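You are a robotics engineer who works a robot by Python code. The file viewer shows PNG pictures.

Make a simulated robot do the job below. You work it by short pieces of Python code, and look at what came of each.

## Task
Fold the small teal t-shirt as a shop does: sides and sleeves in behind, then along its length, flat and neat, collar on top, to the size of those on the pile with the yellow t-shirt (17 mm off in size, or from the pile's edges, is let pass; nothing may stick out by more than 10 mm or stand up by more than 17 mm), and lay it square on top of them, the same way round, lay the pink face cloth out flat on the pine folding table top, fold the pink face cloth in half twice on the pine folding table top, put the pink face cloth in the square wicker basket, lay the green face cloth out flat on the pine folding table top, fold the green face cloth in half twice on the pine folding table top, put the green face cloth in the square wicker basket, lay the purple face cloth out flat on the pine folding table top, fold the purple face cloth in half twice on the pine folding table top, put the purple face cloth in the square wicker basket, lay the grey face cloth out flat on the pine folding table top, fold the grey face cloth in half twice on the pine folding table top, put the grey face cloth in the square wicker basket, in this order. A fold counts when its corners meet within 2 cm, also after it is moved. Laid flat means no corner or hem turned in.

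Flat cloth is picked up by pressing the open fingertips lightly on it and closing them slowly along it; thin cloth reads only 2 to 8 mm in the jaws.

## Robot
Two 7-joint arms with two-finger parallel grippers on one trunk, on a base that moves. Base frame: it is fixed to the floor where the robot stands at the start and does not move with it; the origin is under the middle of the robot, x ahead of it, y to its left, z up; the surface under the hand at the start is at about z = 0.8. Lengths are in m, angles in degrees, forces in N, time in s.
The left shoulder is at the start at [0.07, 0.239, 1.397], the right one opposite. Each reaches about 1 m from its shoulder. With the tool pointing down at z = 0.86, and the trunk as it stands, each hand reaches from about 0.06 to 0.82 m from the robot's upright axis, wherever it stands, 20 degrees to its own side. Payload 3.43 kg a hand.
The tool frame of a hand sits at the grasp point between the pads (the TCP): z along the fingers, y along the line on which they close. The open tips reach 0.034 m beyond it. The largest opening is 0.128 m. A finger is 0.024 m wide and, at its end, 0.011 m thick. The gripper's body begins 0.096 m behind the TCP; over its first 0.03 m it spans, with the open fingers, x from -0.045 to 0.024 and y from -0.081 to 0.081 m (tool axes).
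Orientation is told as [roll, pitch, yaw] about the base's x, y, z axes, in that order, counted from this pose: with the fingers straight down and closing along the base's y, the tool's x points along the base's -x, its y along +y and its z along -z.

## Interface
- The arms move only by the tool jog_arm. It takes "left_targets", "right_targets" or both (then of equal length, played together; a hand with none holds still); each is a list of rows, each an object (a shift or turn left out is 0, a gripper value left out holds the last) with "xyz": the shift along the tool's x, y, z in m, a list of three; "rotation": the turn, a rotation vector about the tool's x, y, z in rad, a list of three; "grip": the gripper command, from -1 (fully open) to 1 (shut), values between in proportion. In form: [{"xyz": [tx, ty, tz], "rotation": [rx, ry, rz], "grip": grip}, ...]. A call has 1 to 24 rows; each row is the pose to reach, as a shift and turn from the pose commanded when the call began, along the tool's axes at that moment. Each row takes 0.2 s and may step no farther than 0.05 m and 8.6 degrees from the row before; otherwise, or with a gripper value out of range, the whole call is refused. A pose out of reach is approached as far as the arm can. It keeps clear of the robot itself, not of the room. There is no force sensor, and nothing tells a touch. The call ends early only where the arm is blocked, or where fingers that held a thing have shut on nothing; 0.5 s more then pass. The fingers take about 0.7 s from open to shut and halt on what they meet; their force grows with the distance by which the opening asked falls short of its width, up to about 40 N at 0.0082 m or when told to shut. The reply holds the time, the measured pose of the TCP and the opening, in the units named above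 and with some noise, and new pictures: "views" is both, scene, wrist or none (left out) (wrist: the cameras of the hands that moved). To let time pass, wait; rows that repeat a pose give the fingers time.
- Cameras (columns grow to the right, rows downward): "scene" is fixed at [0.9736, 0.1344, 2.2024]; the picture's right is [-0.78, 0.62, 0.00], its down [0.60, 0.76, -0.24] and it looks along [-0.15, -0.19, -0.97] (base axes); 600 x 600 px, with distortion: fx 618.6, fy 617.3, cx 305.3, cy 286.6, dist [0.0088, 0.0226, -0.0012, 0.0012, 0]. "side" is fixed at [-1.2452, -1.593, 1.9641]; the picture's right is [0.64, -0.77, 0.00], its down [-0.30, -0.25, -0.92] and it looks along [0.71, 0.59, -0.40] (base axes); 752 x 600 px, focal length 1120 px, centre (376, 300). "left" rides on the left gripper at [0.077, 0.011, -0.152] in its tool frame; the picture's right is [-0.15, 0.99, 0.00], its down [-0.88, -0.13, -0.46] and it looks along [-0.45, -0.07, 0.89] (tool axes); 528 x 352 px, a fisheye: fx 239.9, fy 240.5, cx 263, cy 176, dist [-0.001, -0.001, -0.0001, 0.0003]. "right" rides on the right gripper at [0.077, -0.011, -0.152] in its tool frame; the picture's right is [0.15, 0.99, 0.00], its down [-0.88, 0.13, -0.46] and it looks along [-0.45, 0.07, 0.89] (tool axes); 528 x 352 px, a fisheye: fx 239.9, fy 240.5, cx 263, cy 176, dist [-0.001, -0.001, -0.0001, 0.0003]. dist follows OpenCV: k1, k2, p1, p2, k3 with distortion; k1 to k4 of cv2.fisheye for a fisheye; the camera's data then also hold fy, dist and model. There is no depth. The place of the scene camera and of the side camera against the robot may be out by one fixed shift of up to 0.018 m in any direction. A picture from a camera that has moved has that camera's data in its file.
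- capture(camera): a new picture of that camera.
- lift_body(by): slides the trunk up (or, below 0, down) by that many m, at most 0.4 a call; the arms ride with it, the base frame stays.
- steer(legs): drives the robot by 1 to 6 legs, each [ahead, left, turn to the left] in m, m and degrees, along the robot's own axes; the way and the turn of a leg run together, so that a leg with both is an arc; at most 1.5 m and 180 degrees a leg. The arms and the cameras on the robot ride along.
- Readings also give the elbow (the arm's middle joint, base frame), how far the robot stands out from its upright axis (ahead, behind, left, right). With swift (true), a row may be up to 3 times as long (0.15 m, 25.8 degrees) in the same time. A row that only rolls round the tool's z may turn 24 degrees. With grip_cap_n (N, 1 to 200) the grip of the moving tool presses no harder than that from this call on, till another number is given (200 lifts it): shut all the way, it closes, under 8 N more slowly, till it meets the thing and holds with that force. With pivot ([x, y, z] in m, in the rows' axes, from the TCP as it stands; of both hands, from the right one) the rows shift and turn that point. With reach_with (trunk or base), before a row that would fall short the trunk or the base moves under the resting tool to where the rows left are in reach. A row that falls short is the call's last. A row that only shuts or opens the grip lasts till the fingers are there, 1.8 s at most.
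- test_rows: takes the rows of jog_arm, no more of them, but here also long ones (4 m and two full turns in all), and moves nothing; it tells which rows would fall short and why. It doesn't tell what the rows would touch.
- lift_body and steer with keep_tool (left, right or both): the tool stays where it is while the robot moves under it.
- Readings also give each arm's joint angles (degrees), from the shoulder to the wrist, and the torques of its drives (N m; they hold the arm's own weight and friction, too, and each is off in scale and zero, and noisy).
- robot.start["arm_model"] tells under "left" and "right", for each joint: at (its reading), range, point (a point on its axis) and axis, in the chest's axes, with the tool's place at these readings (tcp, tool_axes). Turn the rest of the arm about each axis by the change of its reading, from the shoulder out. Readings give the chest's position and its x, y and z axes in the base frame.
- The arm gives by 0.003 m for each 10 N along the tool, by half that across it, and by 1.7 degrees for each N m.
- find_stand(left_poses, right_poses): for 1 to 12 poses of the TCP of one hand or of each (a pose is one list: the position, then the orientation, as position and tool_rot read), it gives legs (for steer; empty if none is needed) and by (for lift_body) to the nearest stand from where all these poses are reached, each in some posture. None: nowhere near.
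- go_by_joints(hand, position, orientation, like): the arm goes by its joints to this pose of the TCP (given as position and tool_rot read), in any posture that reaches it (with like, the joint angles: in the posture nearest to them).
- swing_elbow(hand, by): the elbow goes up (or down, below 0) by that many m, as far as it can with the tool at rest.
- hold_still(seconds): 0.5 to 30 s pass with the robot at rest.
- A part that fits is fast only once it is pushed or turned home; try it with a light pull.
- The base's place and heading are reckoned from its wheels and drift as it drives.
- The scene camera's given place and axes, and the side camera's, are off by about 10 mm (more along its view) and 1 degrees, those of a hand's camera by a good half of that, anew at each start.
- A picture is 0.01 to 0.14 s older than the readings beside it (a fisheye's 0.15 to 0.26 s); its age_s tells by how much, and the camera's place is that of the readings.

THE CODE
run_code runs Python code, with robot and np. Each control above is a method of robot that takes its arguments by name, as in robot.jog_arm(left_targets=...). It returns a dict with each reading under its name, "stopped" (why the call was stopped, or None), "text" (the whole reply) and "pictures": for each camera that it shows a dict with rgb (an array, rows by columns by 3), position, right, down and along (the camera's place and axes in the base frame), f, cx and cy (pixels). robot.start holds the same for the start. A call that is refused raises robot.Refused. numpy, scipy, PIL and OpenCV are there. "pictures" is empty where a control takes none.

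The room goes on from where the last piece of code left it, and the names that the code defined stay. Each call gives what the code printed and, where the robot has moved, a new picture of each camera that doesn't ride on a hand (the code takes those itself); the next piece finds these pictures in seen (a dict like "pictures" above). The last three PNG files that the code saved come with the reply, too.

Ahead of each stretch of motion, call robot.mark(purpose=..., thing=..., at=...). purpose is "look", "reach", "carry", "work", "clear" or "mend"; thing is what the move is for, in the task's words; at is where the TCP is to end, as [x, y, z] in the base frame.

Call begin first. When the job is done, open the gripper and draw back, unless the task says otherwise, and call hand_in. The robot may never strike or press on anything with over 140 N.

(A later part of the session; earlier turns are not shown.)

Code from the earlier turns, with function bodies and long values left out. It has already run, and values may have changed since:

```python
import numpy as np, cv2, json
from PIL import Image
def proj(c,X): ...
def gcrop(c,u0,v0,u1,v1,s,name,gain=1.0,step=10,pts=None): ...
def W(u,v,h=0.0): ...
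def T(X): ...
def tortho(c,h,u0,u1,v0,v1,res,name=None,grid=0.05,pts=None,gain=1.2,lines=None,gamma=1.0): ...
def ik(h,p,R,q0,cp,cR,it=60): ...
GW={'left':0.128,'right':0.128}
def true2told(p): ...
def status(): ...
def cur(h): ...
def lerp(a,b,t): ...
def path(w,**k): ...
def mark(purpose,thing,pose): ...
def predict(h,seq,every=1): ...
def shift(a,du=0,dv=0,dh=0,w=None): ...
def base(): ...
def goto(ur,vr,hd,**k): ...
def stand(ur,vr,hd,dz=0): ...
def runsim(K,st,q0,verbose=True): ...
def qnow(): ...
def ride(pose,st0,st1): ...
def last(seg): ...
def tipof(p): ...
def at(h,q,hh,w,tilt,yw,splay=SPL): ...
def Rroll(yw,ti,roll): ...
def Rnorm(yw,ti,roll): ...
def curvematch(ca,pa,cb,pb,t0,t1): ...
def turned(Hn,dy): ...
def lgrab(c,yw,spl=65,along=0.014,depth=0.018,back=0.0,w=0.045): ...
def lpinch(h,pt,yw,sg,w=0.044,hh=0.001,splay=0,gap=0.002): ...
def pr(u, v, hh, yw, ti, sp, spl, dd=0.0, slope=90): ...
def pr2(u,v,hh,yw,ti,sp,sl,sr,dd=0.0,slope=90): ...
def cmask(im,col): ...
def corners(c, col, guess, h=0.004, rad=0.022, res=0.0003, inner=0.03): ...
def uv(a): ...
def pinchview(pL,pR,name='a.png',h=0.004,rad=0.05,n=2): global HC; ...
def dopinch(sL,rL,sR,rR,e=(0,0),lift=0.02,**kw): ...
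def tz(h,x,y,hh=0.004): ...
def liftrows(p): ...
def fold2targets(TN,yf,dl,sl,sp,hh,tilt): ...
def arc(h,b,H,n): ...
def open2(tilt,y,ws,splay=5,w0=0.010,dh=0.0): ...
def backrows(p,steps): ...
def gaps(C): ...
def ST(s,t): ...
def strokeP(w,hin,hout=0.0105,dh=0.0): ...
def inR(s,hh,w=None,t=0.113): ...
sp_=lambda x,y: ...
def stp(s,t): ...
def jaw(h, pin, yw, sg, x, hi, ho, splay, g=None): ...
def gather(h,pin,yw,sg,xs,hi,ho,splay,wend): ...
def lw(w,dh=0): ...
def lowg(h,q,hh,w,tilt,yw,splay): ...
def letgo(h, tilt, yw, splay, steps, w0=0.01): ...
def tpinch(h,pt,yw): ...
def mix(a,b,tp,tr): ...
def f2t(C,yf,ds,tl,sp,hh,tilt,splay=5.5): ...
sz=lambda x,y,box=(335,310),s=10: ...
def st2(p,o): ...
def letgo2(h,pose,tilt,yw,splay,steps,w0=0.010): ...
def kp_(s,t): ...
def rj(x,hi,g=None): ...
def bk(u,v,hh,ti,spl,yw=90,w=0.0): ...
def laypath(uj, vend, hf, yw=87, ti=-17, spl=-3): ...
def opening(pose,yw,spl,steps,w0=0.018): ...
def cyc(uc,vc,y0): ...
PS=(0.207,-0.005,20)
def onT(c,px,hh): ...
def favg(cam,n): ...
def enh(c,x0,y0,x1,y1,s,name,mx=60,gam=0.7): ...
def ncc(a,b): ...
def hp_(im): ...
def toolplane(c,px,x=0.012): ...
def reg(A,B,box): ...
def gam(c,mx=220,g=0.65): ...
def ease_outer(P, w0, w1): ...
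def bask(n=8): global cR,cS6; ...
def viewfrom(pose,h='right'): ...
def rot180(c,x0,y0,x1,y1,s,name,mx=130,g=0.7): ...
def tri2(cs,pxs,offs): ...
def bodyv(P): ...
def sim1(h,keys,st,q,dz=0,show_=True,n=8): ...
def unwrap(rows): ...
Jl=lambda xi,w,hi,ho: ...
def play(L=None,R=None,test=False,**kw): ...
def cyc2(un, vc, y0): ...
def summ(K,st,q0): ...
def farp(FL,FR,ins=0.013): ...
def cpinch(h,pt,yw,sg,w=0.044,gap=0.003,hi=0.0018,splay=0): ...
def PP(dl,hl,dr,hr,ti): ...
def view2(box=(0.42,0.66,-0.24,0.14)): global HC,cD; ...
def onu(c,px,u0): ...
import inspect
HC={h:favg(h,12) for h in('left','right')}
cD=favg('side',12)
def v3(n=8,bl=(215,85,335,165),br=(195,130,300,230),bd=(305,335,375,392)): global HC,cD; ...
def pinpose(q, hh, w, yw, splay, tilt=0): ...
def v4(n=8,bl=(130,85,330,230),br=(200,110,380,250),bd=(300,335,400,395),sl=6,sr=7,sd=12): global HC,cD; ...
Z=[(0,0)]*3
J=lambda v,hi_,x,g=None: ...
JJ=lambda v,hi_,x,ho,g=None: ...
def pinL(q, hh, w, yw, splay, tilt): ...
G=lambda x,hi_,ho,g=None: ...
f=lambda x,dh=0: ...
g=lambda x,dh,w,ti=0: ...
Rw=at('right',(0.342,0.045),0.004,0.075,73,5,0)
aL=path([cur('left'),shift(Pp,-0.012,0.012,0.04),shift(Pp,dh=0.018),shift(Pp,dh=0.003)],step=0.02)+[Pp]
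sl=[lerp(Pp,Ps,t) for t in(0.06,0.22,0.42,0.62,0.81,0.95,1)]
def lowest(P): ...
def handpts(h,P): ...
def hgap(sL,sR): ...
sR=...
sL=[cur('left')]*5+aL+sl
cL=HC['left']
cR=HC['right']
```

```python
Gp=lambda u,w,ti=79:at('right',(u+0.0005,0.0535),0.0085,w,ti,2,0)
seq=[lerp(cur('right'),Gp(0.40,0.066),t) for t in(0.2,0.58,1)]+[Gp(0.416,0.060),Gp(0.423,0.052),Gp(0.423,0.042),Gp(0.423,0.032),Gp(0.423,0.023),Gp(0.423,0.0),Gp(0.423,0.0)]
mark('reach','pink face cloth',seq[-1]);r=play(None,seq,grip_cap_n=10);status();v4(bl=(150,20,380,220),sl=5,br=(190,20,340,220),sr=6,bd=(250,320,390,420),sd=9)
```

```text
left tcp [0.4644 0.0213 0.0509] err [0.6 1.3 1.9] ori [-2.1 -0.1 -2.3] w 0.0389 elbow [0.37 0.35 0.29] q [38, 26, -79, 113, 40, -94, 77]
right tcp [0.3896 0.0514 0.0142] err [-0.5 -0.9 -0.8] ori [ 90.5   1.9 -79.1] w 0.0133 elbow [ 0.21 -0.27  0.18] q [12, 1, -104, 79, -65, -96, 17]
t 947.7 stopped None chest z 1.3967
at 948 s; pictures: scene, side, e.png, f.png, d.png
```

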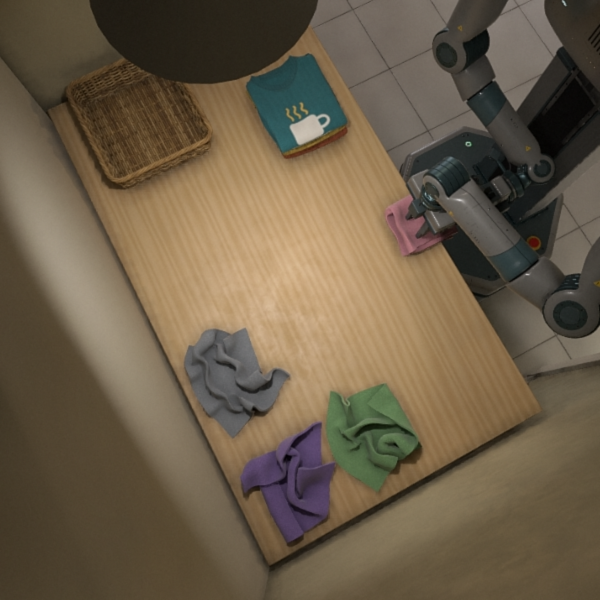

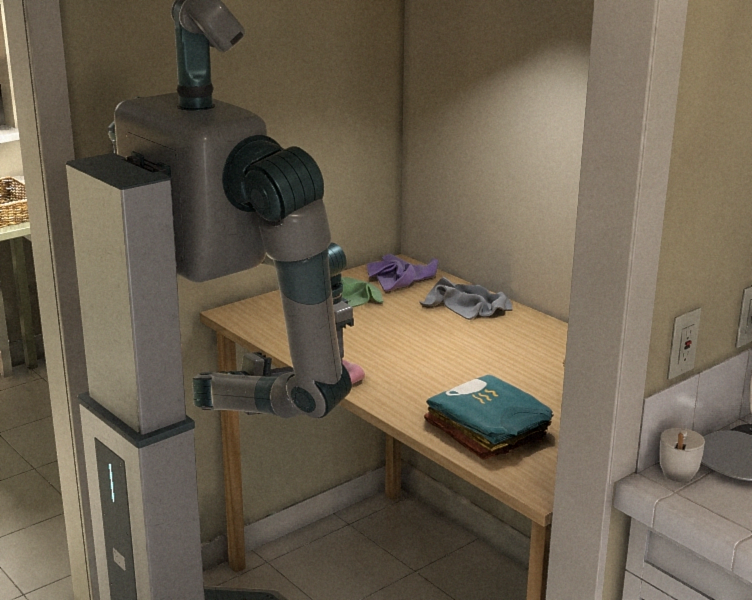

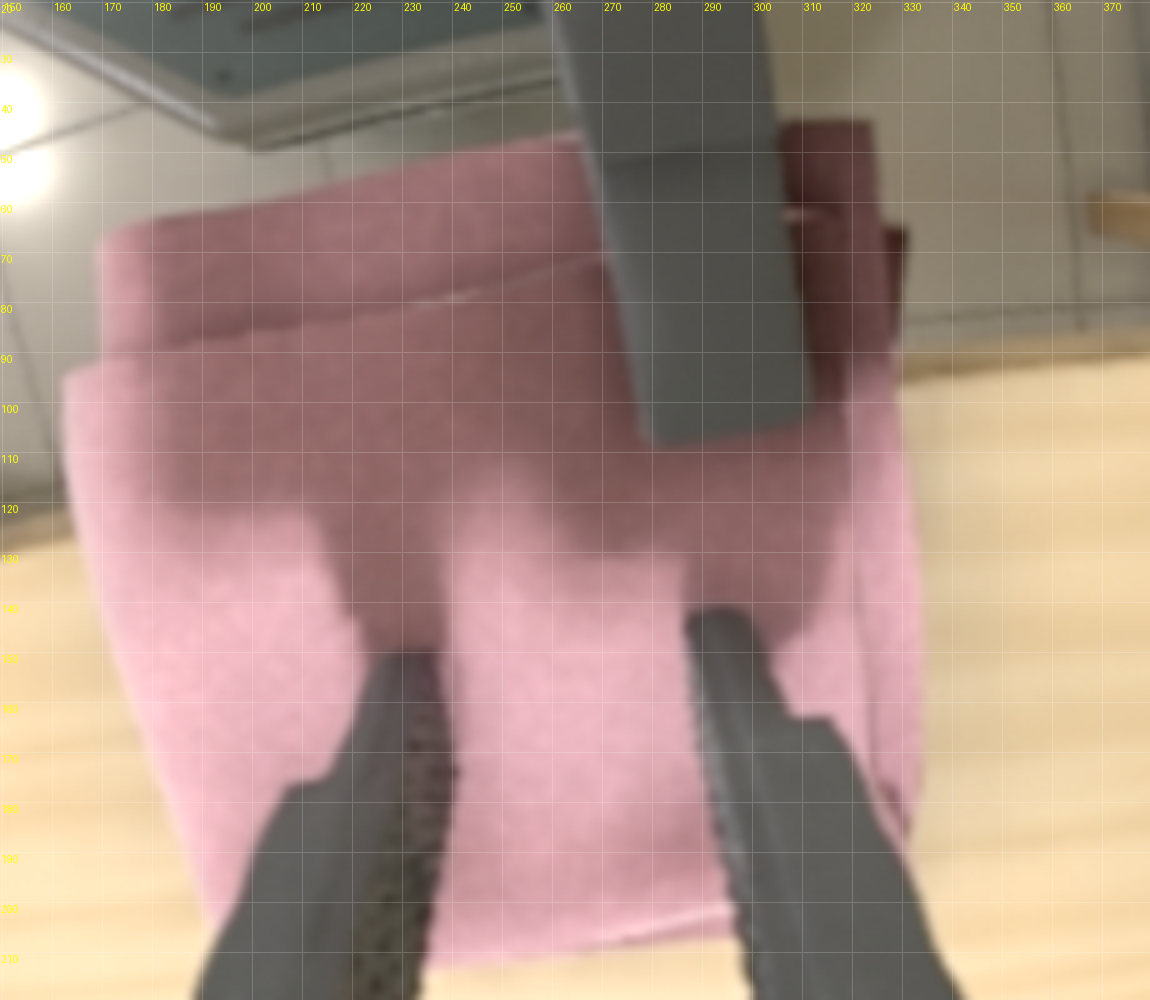

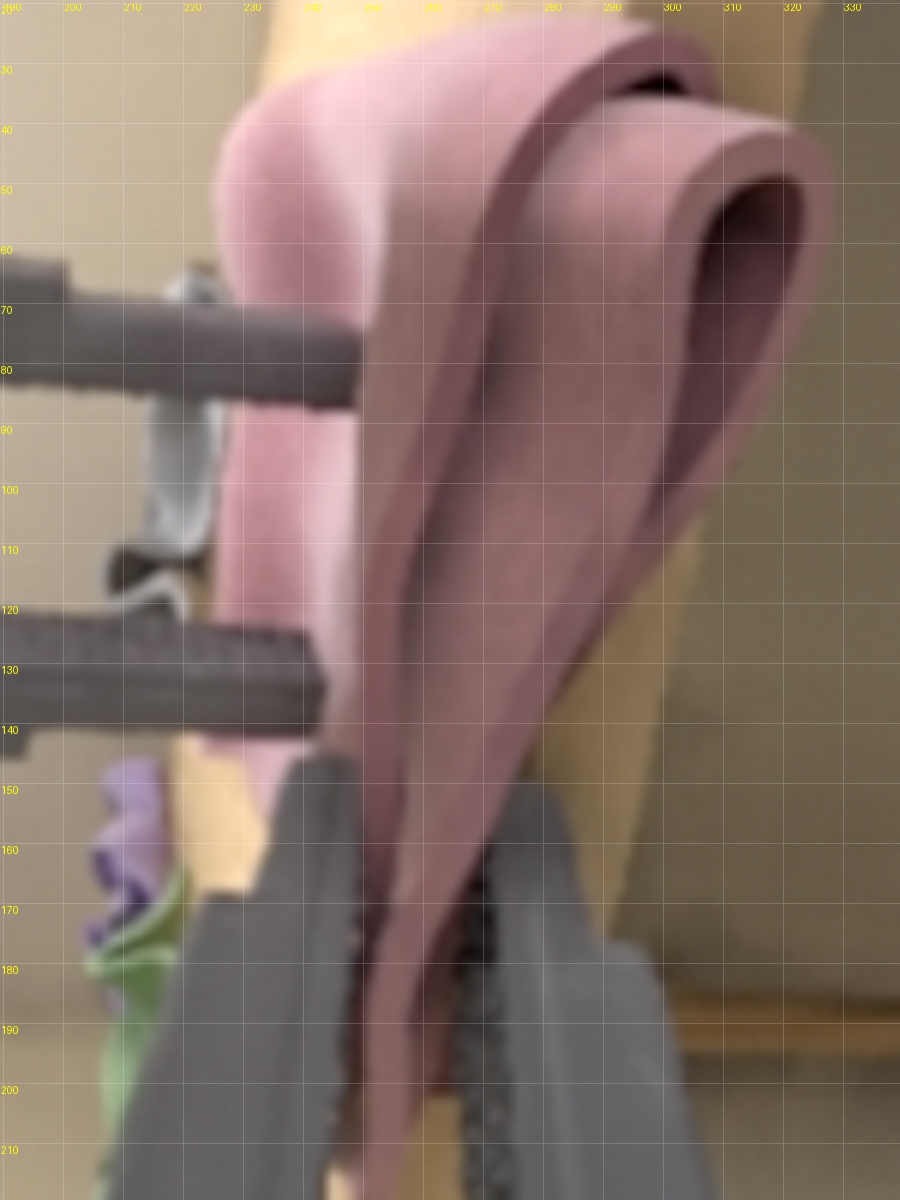

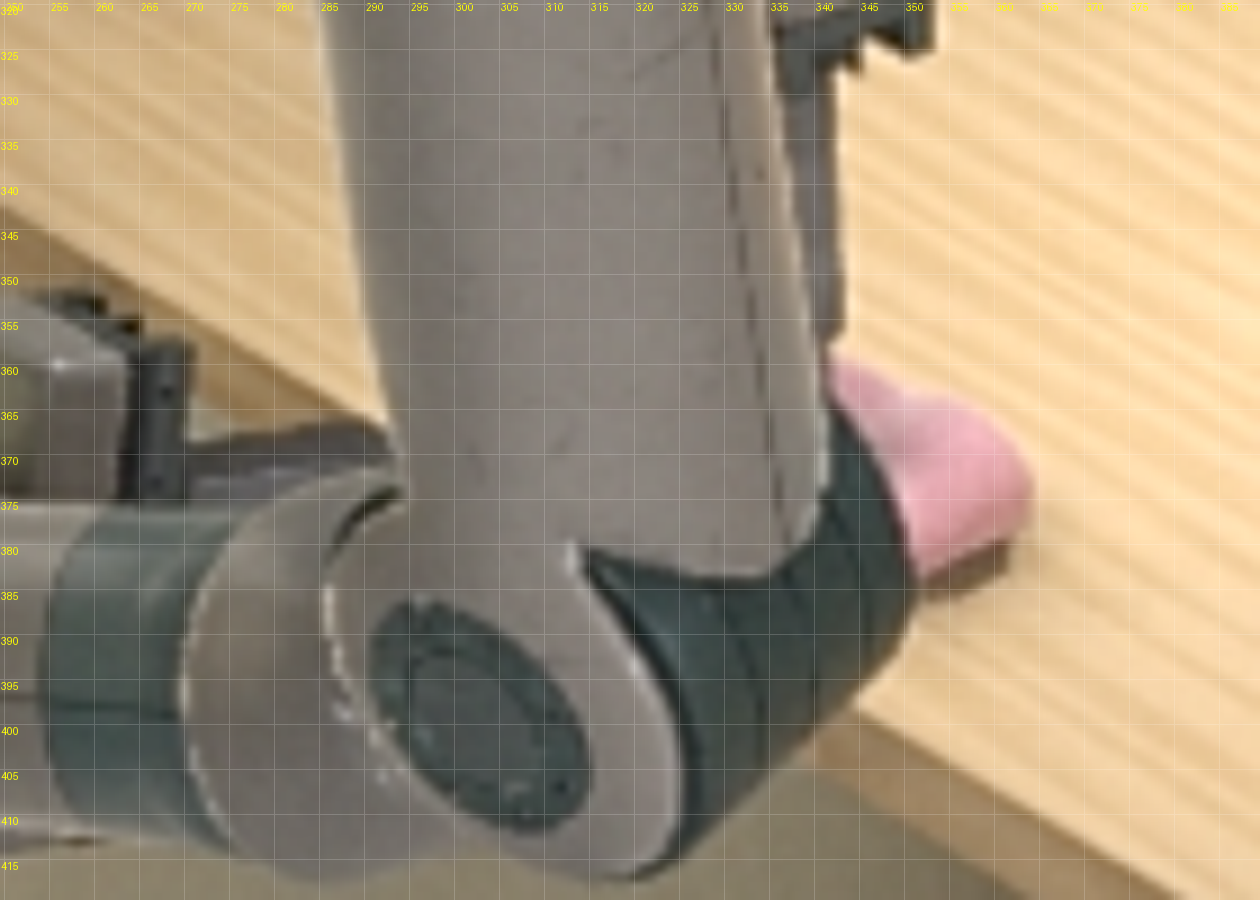

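```python
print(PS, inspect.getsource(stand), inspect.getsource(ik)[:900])
st=base();q=qnow()
for lu,lv,lh,ly,lt in((0.50,0.10,0.08,70,5),(0.50,0.14,0.08,80,15),(0.55,0.16,0.08,80,20),(0.58,0.18,0.10,70,15),(0.60,0.22,0.10,80,25)):
    LP=at('left',(lu,lv),lh,0.044,lt,ly,0);L0=ride(LP,PS,st)
    print('PS pose',lu,lv,'now',tipof(L0).round(3))
    q1=sim1('left',[('now',cur('left')),('tuck',L0)],st,q['left'],show_=False);sim1('left',[('tuck',LP)],PS,q1)
```

```text
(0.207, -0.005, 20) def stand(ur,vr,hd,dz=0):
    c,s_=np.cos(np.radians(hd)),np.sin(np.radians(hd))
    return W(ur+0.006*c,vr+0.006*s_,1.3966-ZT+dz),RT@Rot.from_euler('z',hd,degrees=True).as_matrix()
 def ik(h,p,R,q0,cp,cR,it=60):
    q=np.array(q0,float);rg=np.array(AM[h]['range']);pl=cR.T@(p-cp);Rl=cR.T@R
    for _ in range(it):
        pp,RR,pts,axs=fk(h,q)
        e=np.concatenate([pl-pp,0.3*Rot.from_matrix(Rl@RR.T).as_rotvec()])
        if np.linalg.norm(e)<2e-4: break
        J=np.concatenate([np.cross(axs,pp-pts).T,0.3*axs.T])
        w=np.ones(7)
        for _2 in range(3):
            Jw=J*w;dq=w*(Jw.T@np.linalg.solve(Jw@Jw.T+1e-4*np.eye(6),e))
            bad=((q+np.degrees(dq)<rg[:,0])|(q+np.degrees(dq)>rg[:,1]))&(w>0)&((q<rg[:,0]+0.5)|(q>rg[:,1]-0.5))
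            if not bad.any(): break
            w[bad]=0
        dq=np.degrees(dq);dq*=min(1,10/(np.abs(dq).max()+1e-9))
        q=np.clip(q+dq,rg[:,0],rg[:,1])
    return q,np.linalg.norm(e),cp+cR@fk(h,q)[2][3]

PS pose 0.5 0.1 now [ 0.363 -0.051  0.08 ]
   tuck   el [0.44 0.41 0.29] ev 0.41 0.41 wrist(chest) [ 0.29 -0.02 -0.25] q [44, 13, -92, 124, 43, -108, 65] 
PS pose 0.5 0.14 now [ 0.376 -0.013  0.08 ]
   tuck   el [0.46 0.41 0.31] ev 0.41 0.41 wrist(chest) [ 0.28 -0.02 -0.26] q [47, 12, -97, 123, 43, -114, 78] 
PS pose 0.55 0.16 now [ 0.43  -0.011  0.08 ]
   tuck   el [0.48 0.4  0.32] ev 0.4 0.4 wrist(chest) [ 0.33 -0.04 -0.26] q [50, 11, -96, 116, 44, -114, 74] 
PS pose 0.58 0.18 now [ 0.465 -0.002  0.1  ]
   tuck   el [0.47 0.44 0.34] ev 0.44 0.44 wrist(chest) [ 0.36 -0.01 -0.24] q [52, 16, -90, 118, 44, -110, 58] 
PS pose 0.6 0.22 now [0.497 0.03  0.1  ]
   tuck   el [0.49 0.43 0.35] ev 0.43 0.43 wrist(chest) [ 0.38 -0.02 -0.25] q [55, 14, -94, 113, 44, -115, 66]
at 948 s; pictures: none, as the robot has not moved
```

```python
cS=favg('scene',16);tortho(gam(cS,190,0.75),0.012,0.62,1.14,-0.04,0.55,0.00045,'a.png',grid=0.05,gain=1.0)
tortho(gam(cS,150,0.8),0.012,0.64,0.90,0.23,0.54,0.00025,'b.png',grid=0.02,gain=1.0)
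```

```text
at 948 s; pictures: a.png, b.png
```

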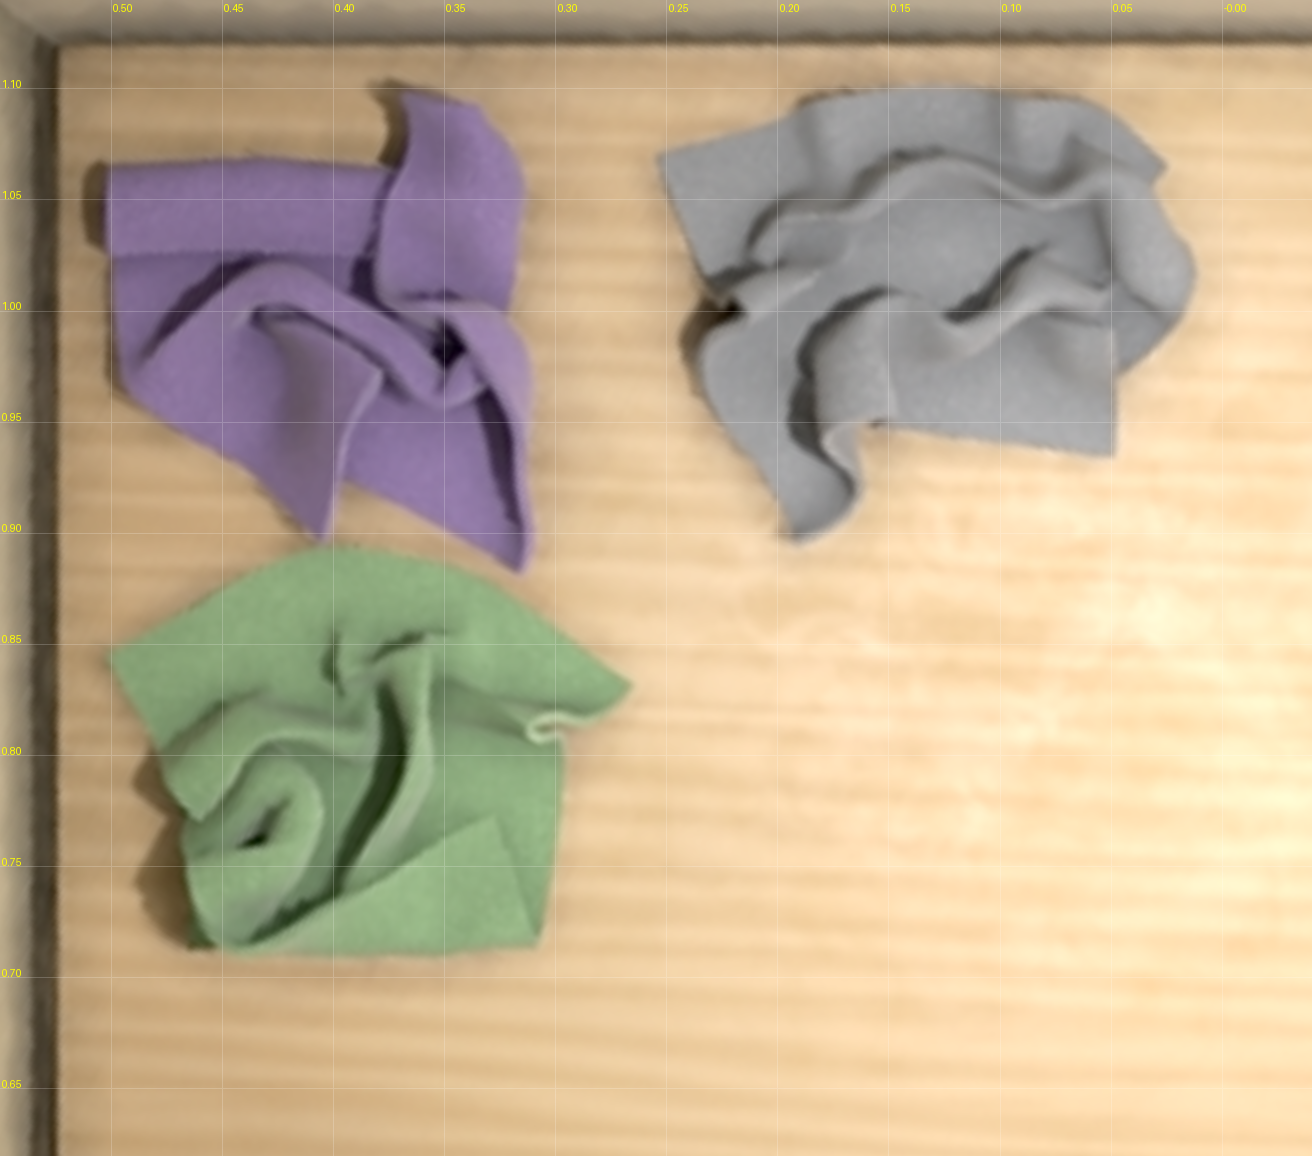

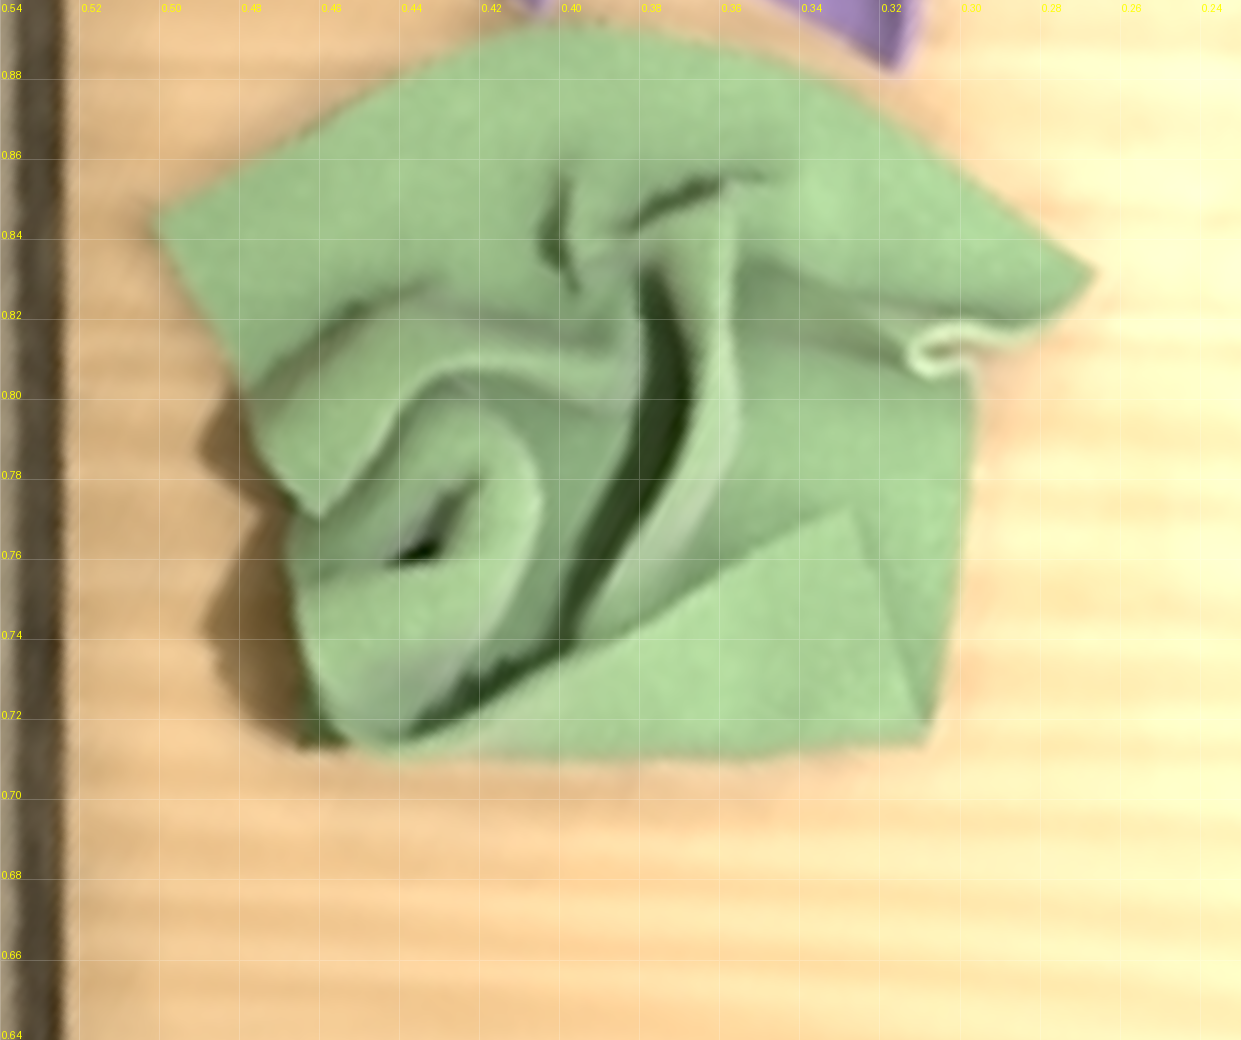

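```python
RK=lambda u,v,hh,ti,ps=2,w=0.0:at('right',(u,v),hh,w,ti,ps,0)
LT=at('left',(0.455,0.135),0.09,0.044,4,55,0)
sL=path([cur('left'),shift(cur('left'),0,0.004,0.05),shift(LT,0.012,-0.05,0),LT],step=0.035,ang=7)
sR=path([cur('right'),RK(0.428,0.04,0.035,68),RK(0.45,-0.01,0.074,48),RK(0.50,-0.08,0.125,27,1),RK(0.56,-0.16,0.19,15,0),RK(0.60,-0.24,0.235,14,0)],step=0.035,ang=6.5)
sR=[cur('right')]*3+sR;print(len(sL),len(sR),hgap(sL,sR));predict('left',sL);predict('right',sR);play(sL,sR,test=True)
B0=(0.21,-0.05,0.85)
q=qnow();q['right']=sim1('right',[('a',cur('right')),('b',sR[10]),('c',sR[-1])],st,q['right'],show_=False);q['left']=sim1('left',[('a',cur('left')),('c',sL[-1])],st,q['left'],show_=False)
L1=ride(LT,st,B0)
K=[('ride',(L1,ride(sR[-1],st,B0))),('over',(L1,RK(0.93,-0.45,0.235,14,0))),('land',(L1,RK(0.985,-0.448,0.12,14,0))),('mid',(L1,RK(0.945,-0.446,0.085,30,0))),('end',(L1,RK(0.915,-0.445,0.04,30,0)))]
q2=runsim(K,B0,q)
```

```text
8 19 [0.029 0.049 0.056 0.05  0.04  0.034 0.025 0.023 0.023 0.032 0.054 0.074
 0.096 0.119 0.144 0.173 0.205 0.238 0.254]
left elbow v range 0.35 0.45 h min 0.29 end [0.37 0.45 0.37] q [48, 41, -83, 127, 50, -94, 47] res 0.0
right elbow v range -0.51 -0.27 h min 0.18 end [ 0.39 -0.51  0.34] q [42, 33, -45, 123, 48, -114, -29] res 0.0001
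test 19 rows: every row is in reach
ride   | l el [0.53 0.45 0.37] q [48, 41, -84, 127, 50, -94, 47]  | r el [ 0.55 -0.5   0.34] q [41, 33, -44, 124, 47, -115, -29]  gap 0.287
over   | l el [0.53 0.45 0.37] q [48, 41, -84, 127, 50, -94, 47]  | r el [ 0.56 -0.56  0.41] q [50, 43, -38, 85, 53, -95, -66]  gap 0.349
land   | l el [0.53 0.45 0.37] q [48, 41, -84, 127, 50, -94, 47]  | r el [ 0.59 -0.5   0.38] q [50, 34, -41, 62, 48, -80, -76]  gap 0.349
mid    | l el [0.53 0.45 0.37] q [48, 41, -84, 127, 50, -94, 47]  | r el [ 0.49 -0.56  0.33] q [33, 42, -38, 84, 38, -63, -64]  gap 0.349
end    | l el [0.53 0.45 0.37] q [48, 41, -84, 127, 50, -94, 47]  | r el [ 0.46 -0.56  0.32] q [27, 42, -38, 84, 35, -59, -62]  gap 0.349
at 948 s; pictures: scene, side
```

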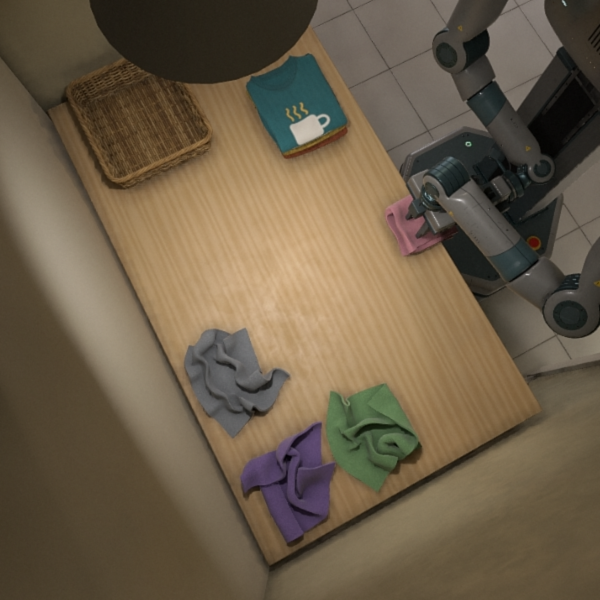

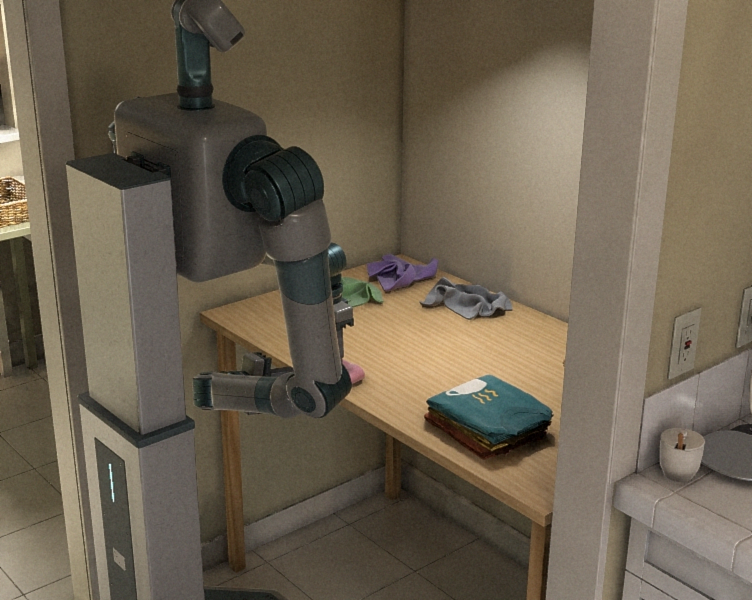

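```python
LT=at('left',(0.475,0.125),0.085,0.044,8,60,0)
sL=path([cur('left'),shift(cur('left'),0,0.004,0.05),shift(LT,0.0,-0.05,0),LT],step=0.035,ang=7)
sR=path([cur('right'),RK(0.428,0.03,0.033,69),RK(0.45,-0.035,0.072,50),RK(0.505,-0.10,0.122,29,1),RK(0.57,-0.16,0.165,19,0),RK(0.61,-0.20,0.19,17,0)],step=0.035,ang=6.5)
sR=[cur('right')]*3+sR;print(len(sL),len(sR),hgap(sL,sR));predict('left',sL);predict('right',sR)
mark('carry','pink face cloth',sR[-1]);r=play(sL,sR);status();v4(bl=(60,0,400,260),sl=3,br=(150,0,380,230),sr=5,bd=(300,230,460,400),sd=6)
```

```text
8 17 [0.028 0.047 0.057 0.049 0.036 0.038 0.032 0.038 0.035 0.043 0.06  0.08
 0.1   0.12  0.142 0.167 0.181]
left elbow v range 0.35 0.42 h min 0.29 end [0.39 0.42 0.36] q [49, 37, -84, 123, 48, -98, 53] res 0.0
right elbow v range -0.47 -0.27 h min 0.18 end [ 0.38 -0.47  0.31] q [38, 28, -48, 120, 37, -110, -31] res 0.0001
left tcp [0.4721 0.1218 0.1193] err [-0.5  0.9  0.6] ori [-30.2   6.7  -4.1] w 0.042 elbow [0.39 0.43 0.36] q [48, 38, -84, 125, 47, -98, 53]
right tcp [ 0.5992 -0.2017  0.2226] err [-0.9 -1.7  0.1] ori [ 90.    0.1 -17.1] w 0.0125 elbow [ 0.41 -0.5   0.35] q [46, 34, -59, 122, 43, -104, -22]
t 951.8 stopped None chest z 1.3958
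at 954 s; pictures: scene, side, e.png, f.png, d.png
```

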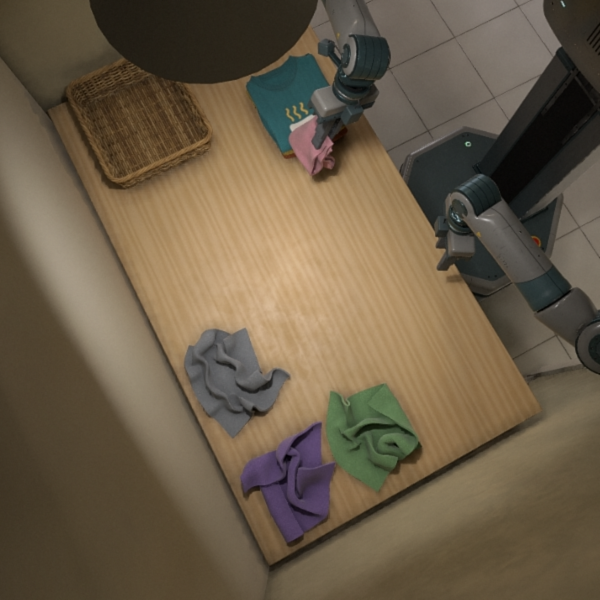

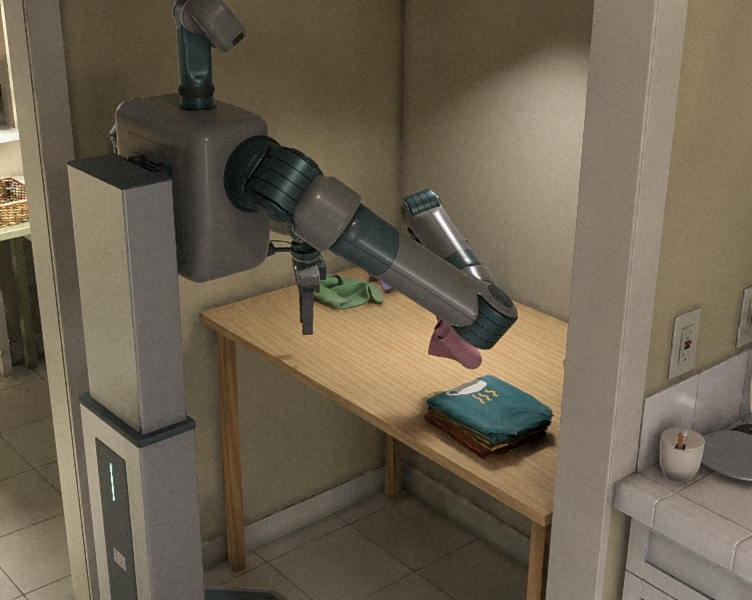

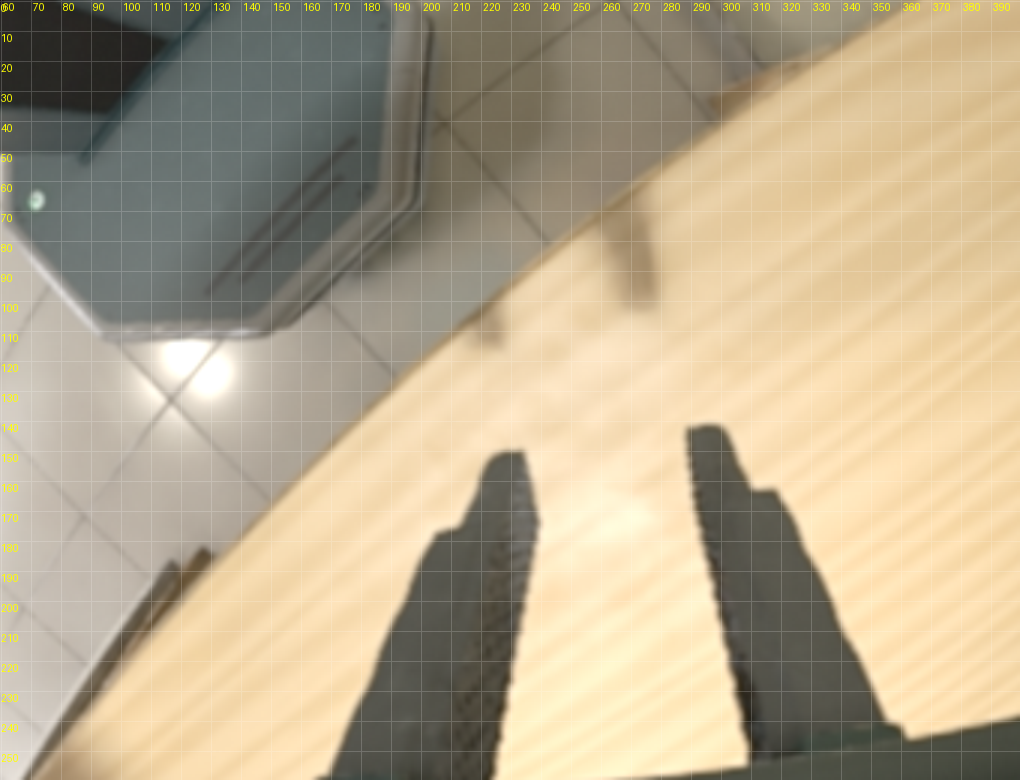

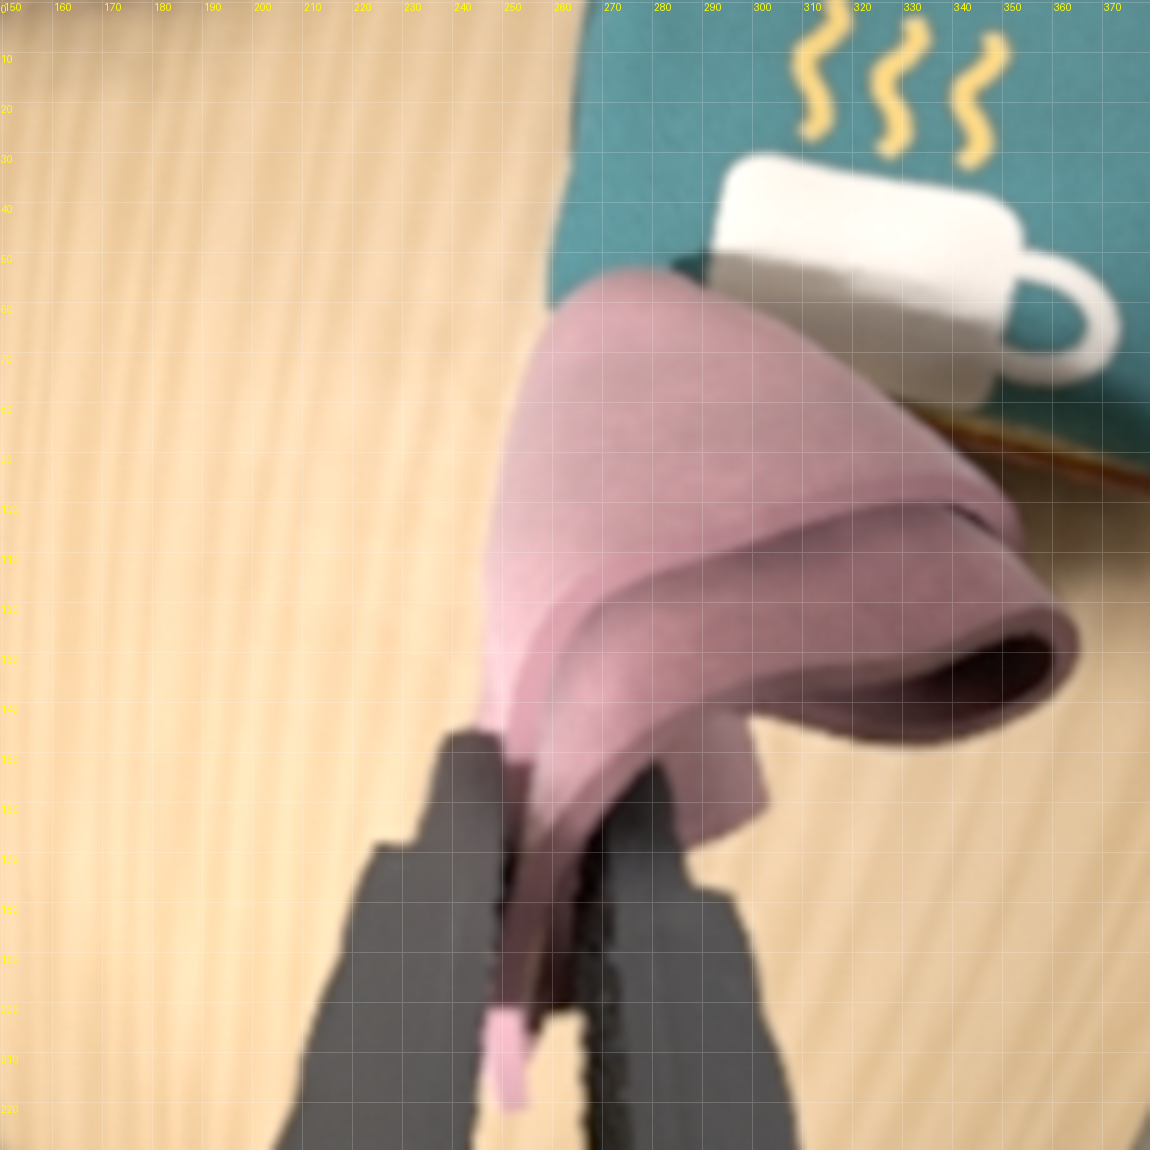

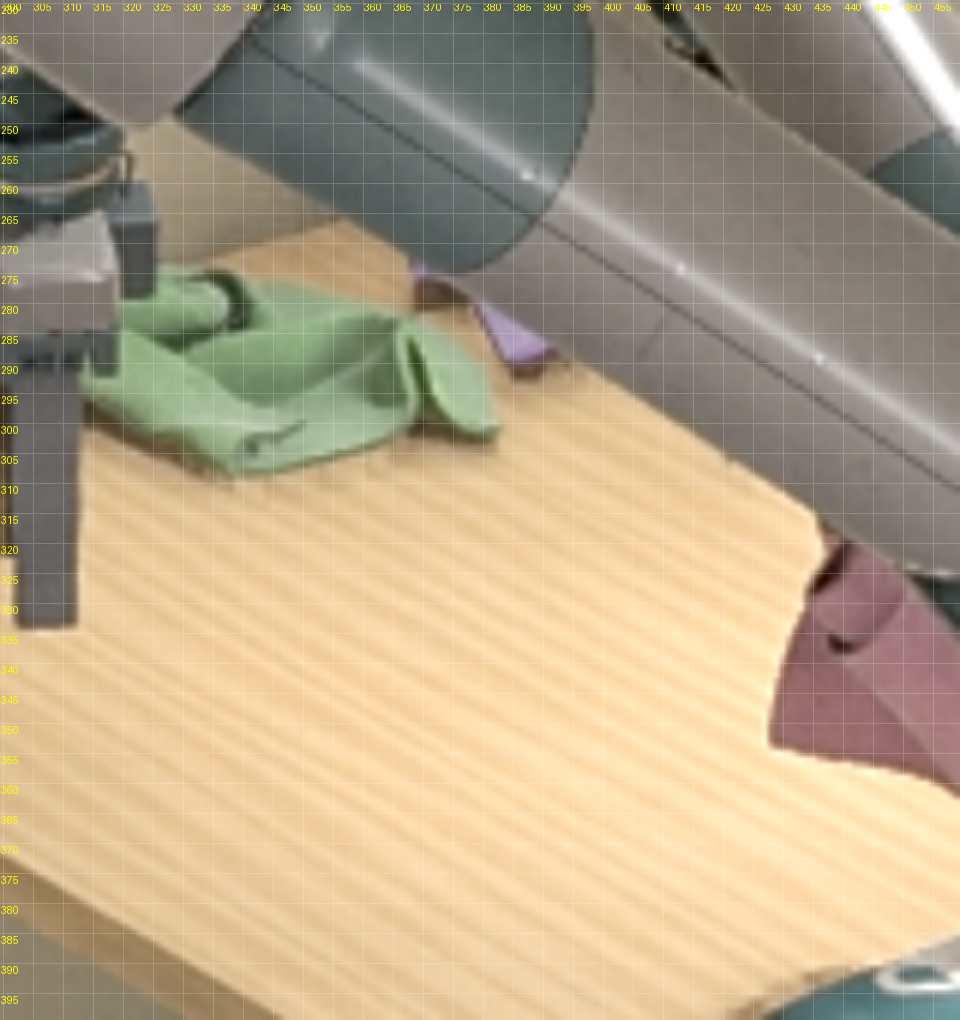

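```python
cS=favg('scene',10);gcrop(gam(cS,220,0.8),275,105,350,190,13,'s.png',1.0,5)
gcrop(gam(cD,180,0.7),415,305,495,380,14,'d.png',1.0,5)
cR=HC['right']
print('mug',onT(cR,(358.5,63),0.0636))
print('far right',tri2([cR,cD],[(277,57),(478,364)],Z))
print('far left',tri2([cR,cD],[(303,160),(428,353.5)],Z))
print('inner loop',tri2([cR,cD],[(364,128),(437,322)],Z))
print('outer loop',tri2([cR,cD],[(353,105),(441,337)],Z))
print(tipof(cur('right')))
```

```text
mug [ 0.54159602 -0.30206022  0.0636    ]
far right (array([ 0.6305, -0.2874,  0.0988]), [0.0007, 0.0007])
far left (array([ 0.5801, -0.181 ,  0.1006]), [0.002, 0.002])
inner loop (array([ 0.5404, -0.2526,  0.2117]), [0.0008, 0.0008])
outer loop (array([ 0.5468, -0.2606,  0.178 ]), [0.0016, 0.0016])
[ 0.61 -0.2   0.19]
at 954 s; pictures: s.png, d.png
```

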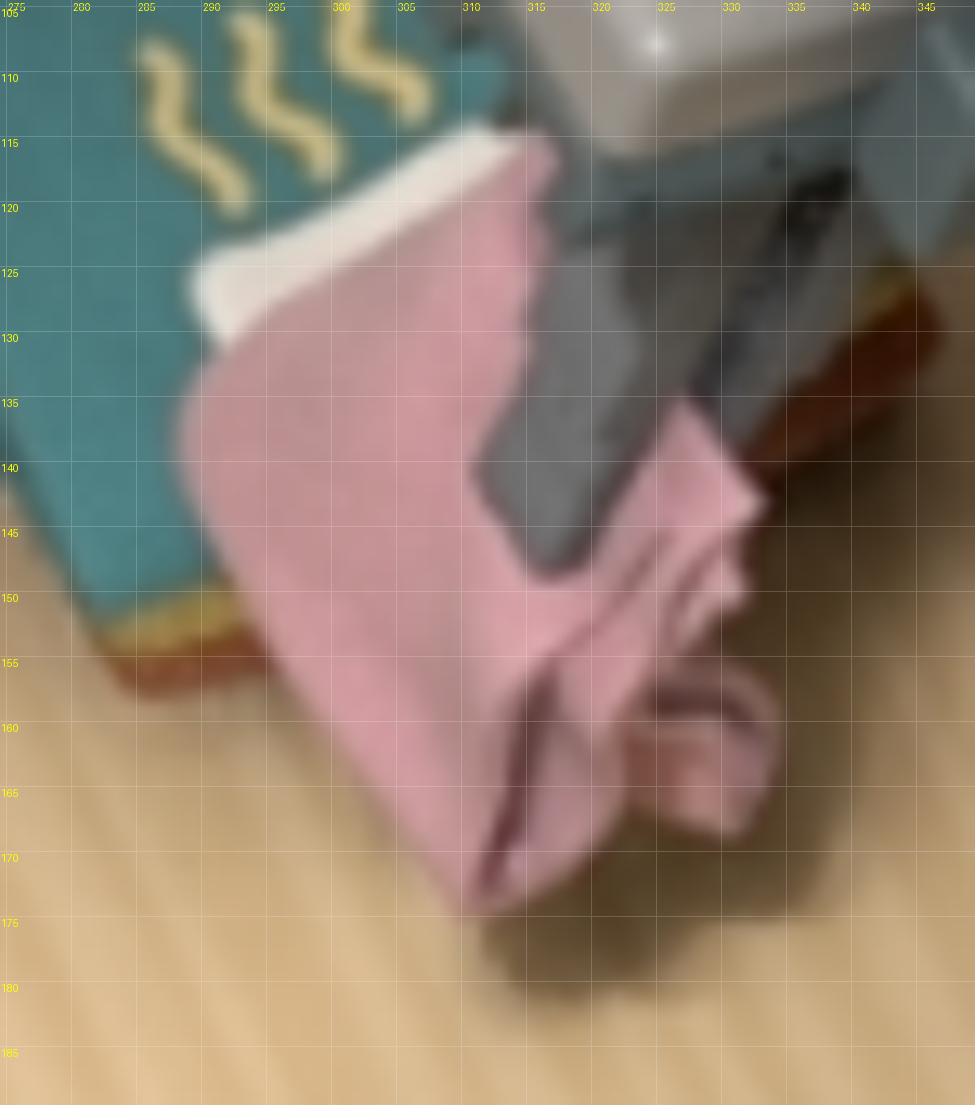

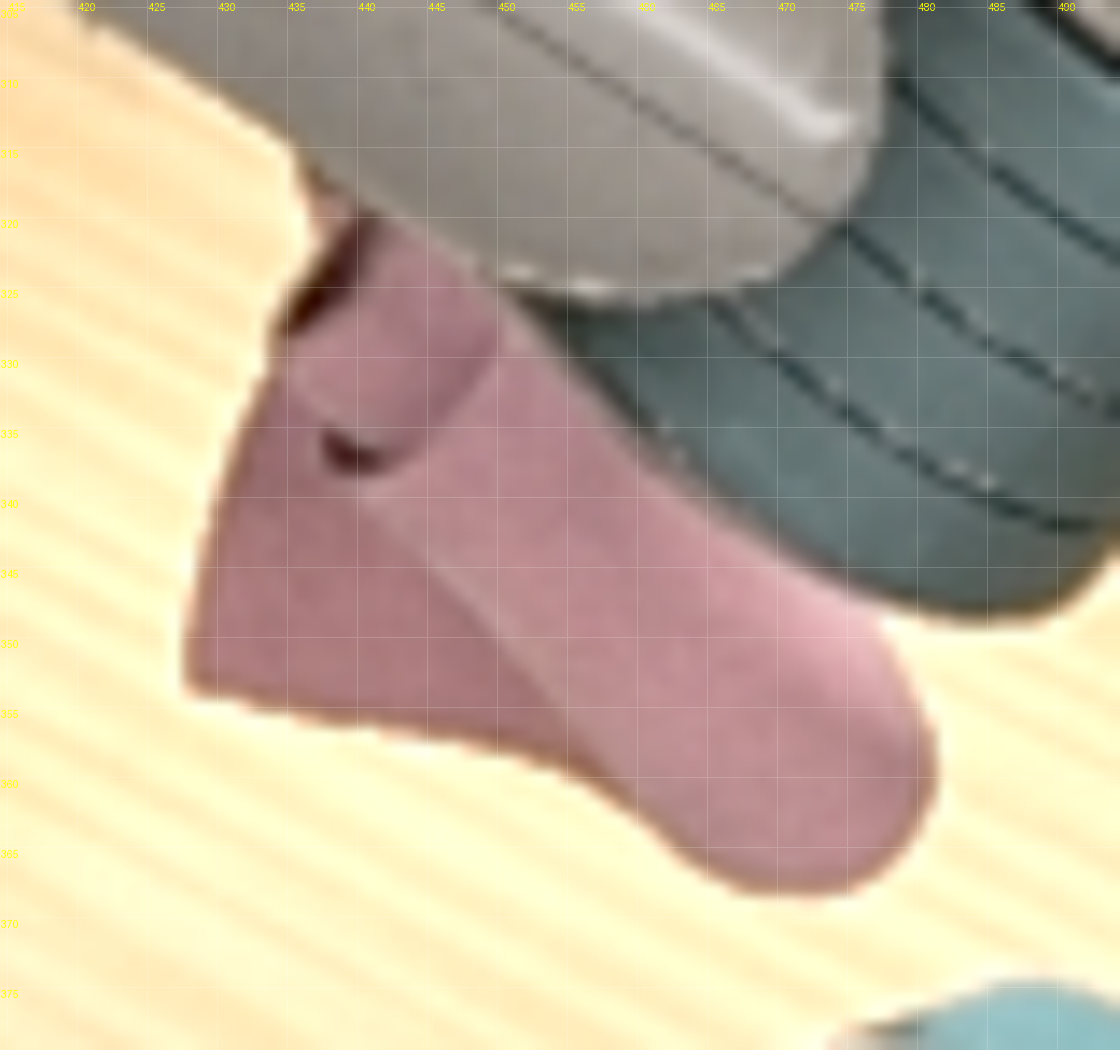

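```python
robot.mark(purpose='carry',thing='pink face cloth',at=true2told(ride(cur('right'),base(),B0)[0]).round(3).tolist())
r=goto(0.21,-0.05,0.85);GW['right']=0.0;status()
HC={h:favg(h,6) for h in('left','right')}
Image.fromarray(np.vstack([gam(HC[h],255,0.8)['rgb'] for h in('left','right')])).resize((1056,1408),Image.BICUBIC).save('h.png')
print(proj(HC['right'],W(0.5426,-0.3003,0.0636)),proj(HC['left'],W(0.831,0.266,0.005)),proj(HC['left'],W(0.936,0.047,0.005)),proj(HC['right'],W(0.936,0.047,0.005)))
```

```text
base [ 0.2158 -0.0498  0.5526] None
left tcp [0.6297 0.1253 0.1193] err [0. 0. 0.] ori [-30.2   7.   -3.9] w 0.042 elbow [0.55 0.43 0.36] q [49, 38, -84, 124, 47, -98, 53]
right tcp [ 0.7567 -0.1979  0.2229] err [0. 0. 0.] ori [ 90.    0.1 -17.2] w 0.0125 elbow [ 0.56 -0.5   0.35] q [46, 34, -59, 122, 43, -104, -22]
t 956.2 stopped None chest z 1.3958
[[469.92418828 103.44692197]] [[404.41943423 175.57093771]] [[323.12637219 283.8203058 ]] [[193.08231094 216.48746759]]
at 957 s; pictures: scene, side, h.png
```

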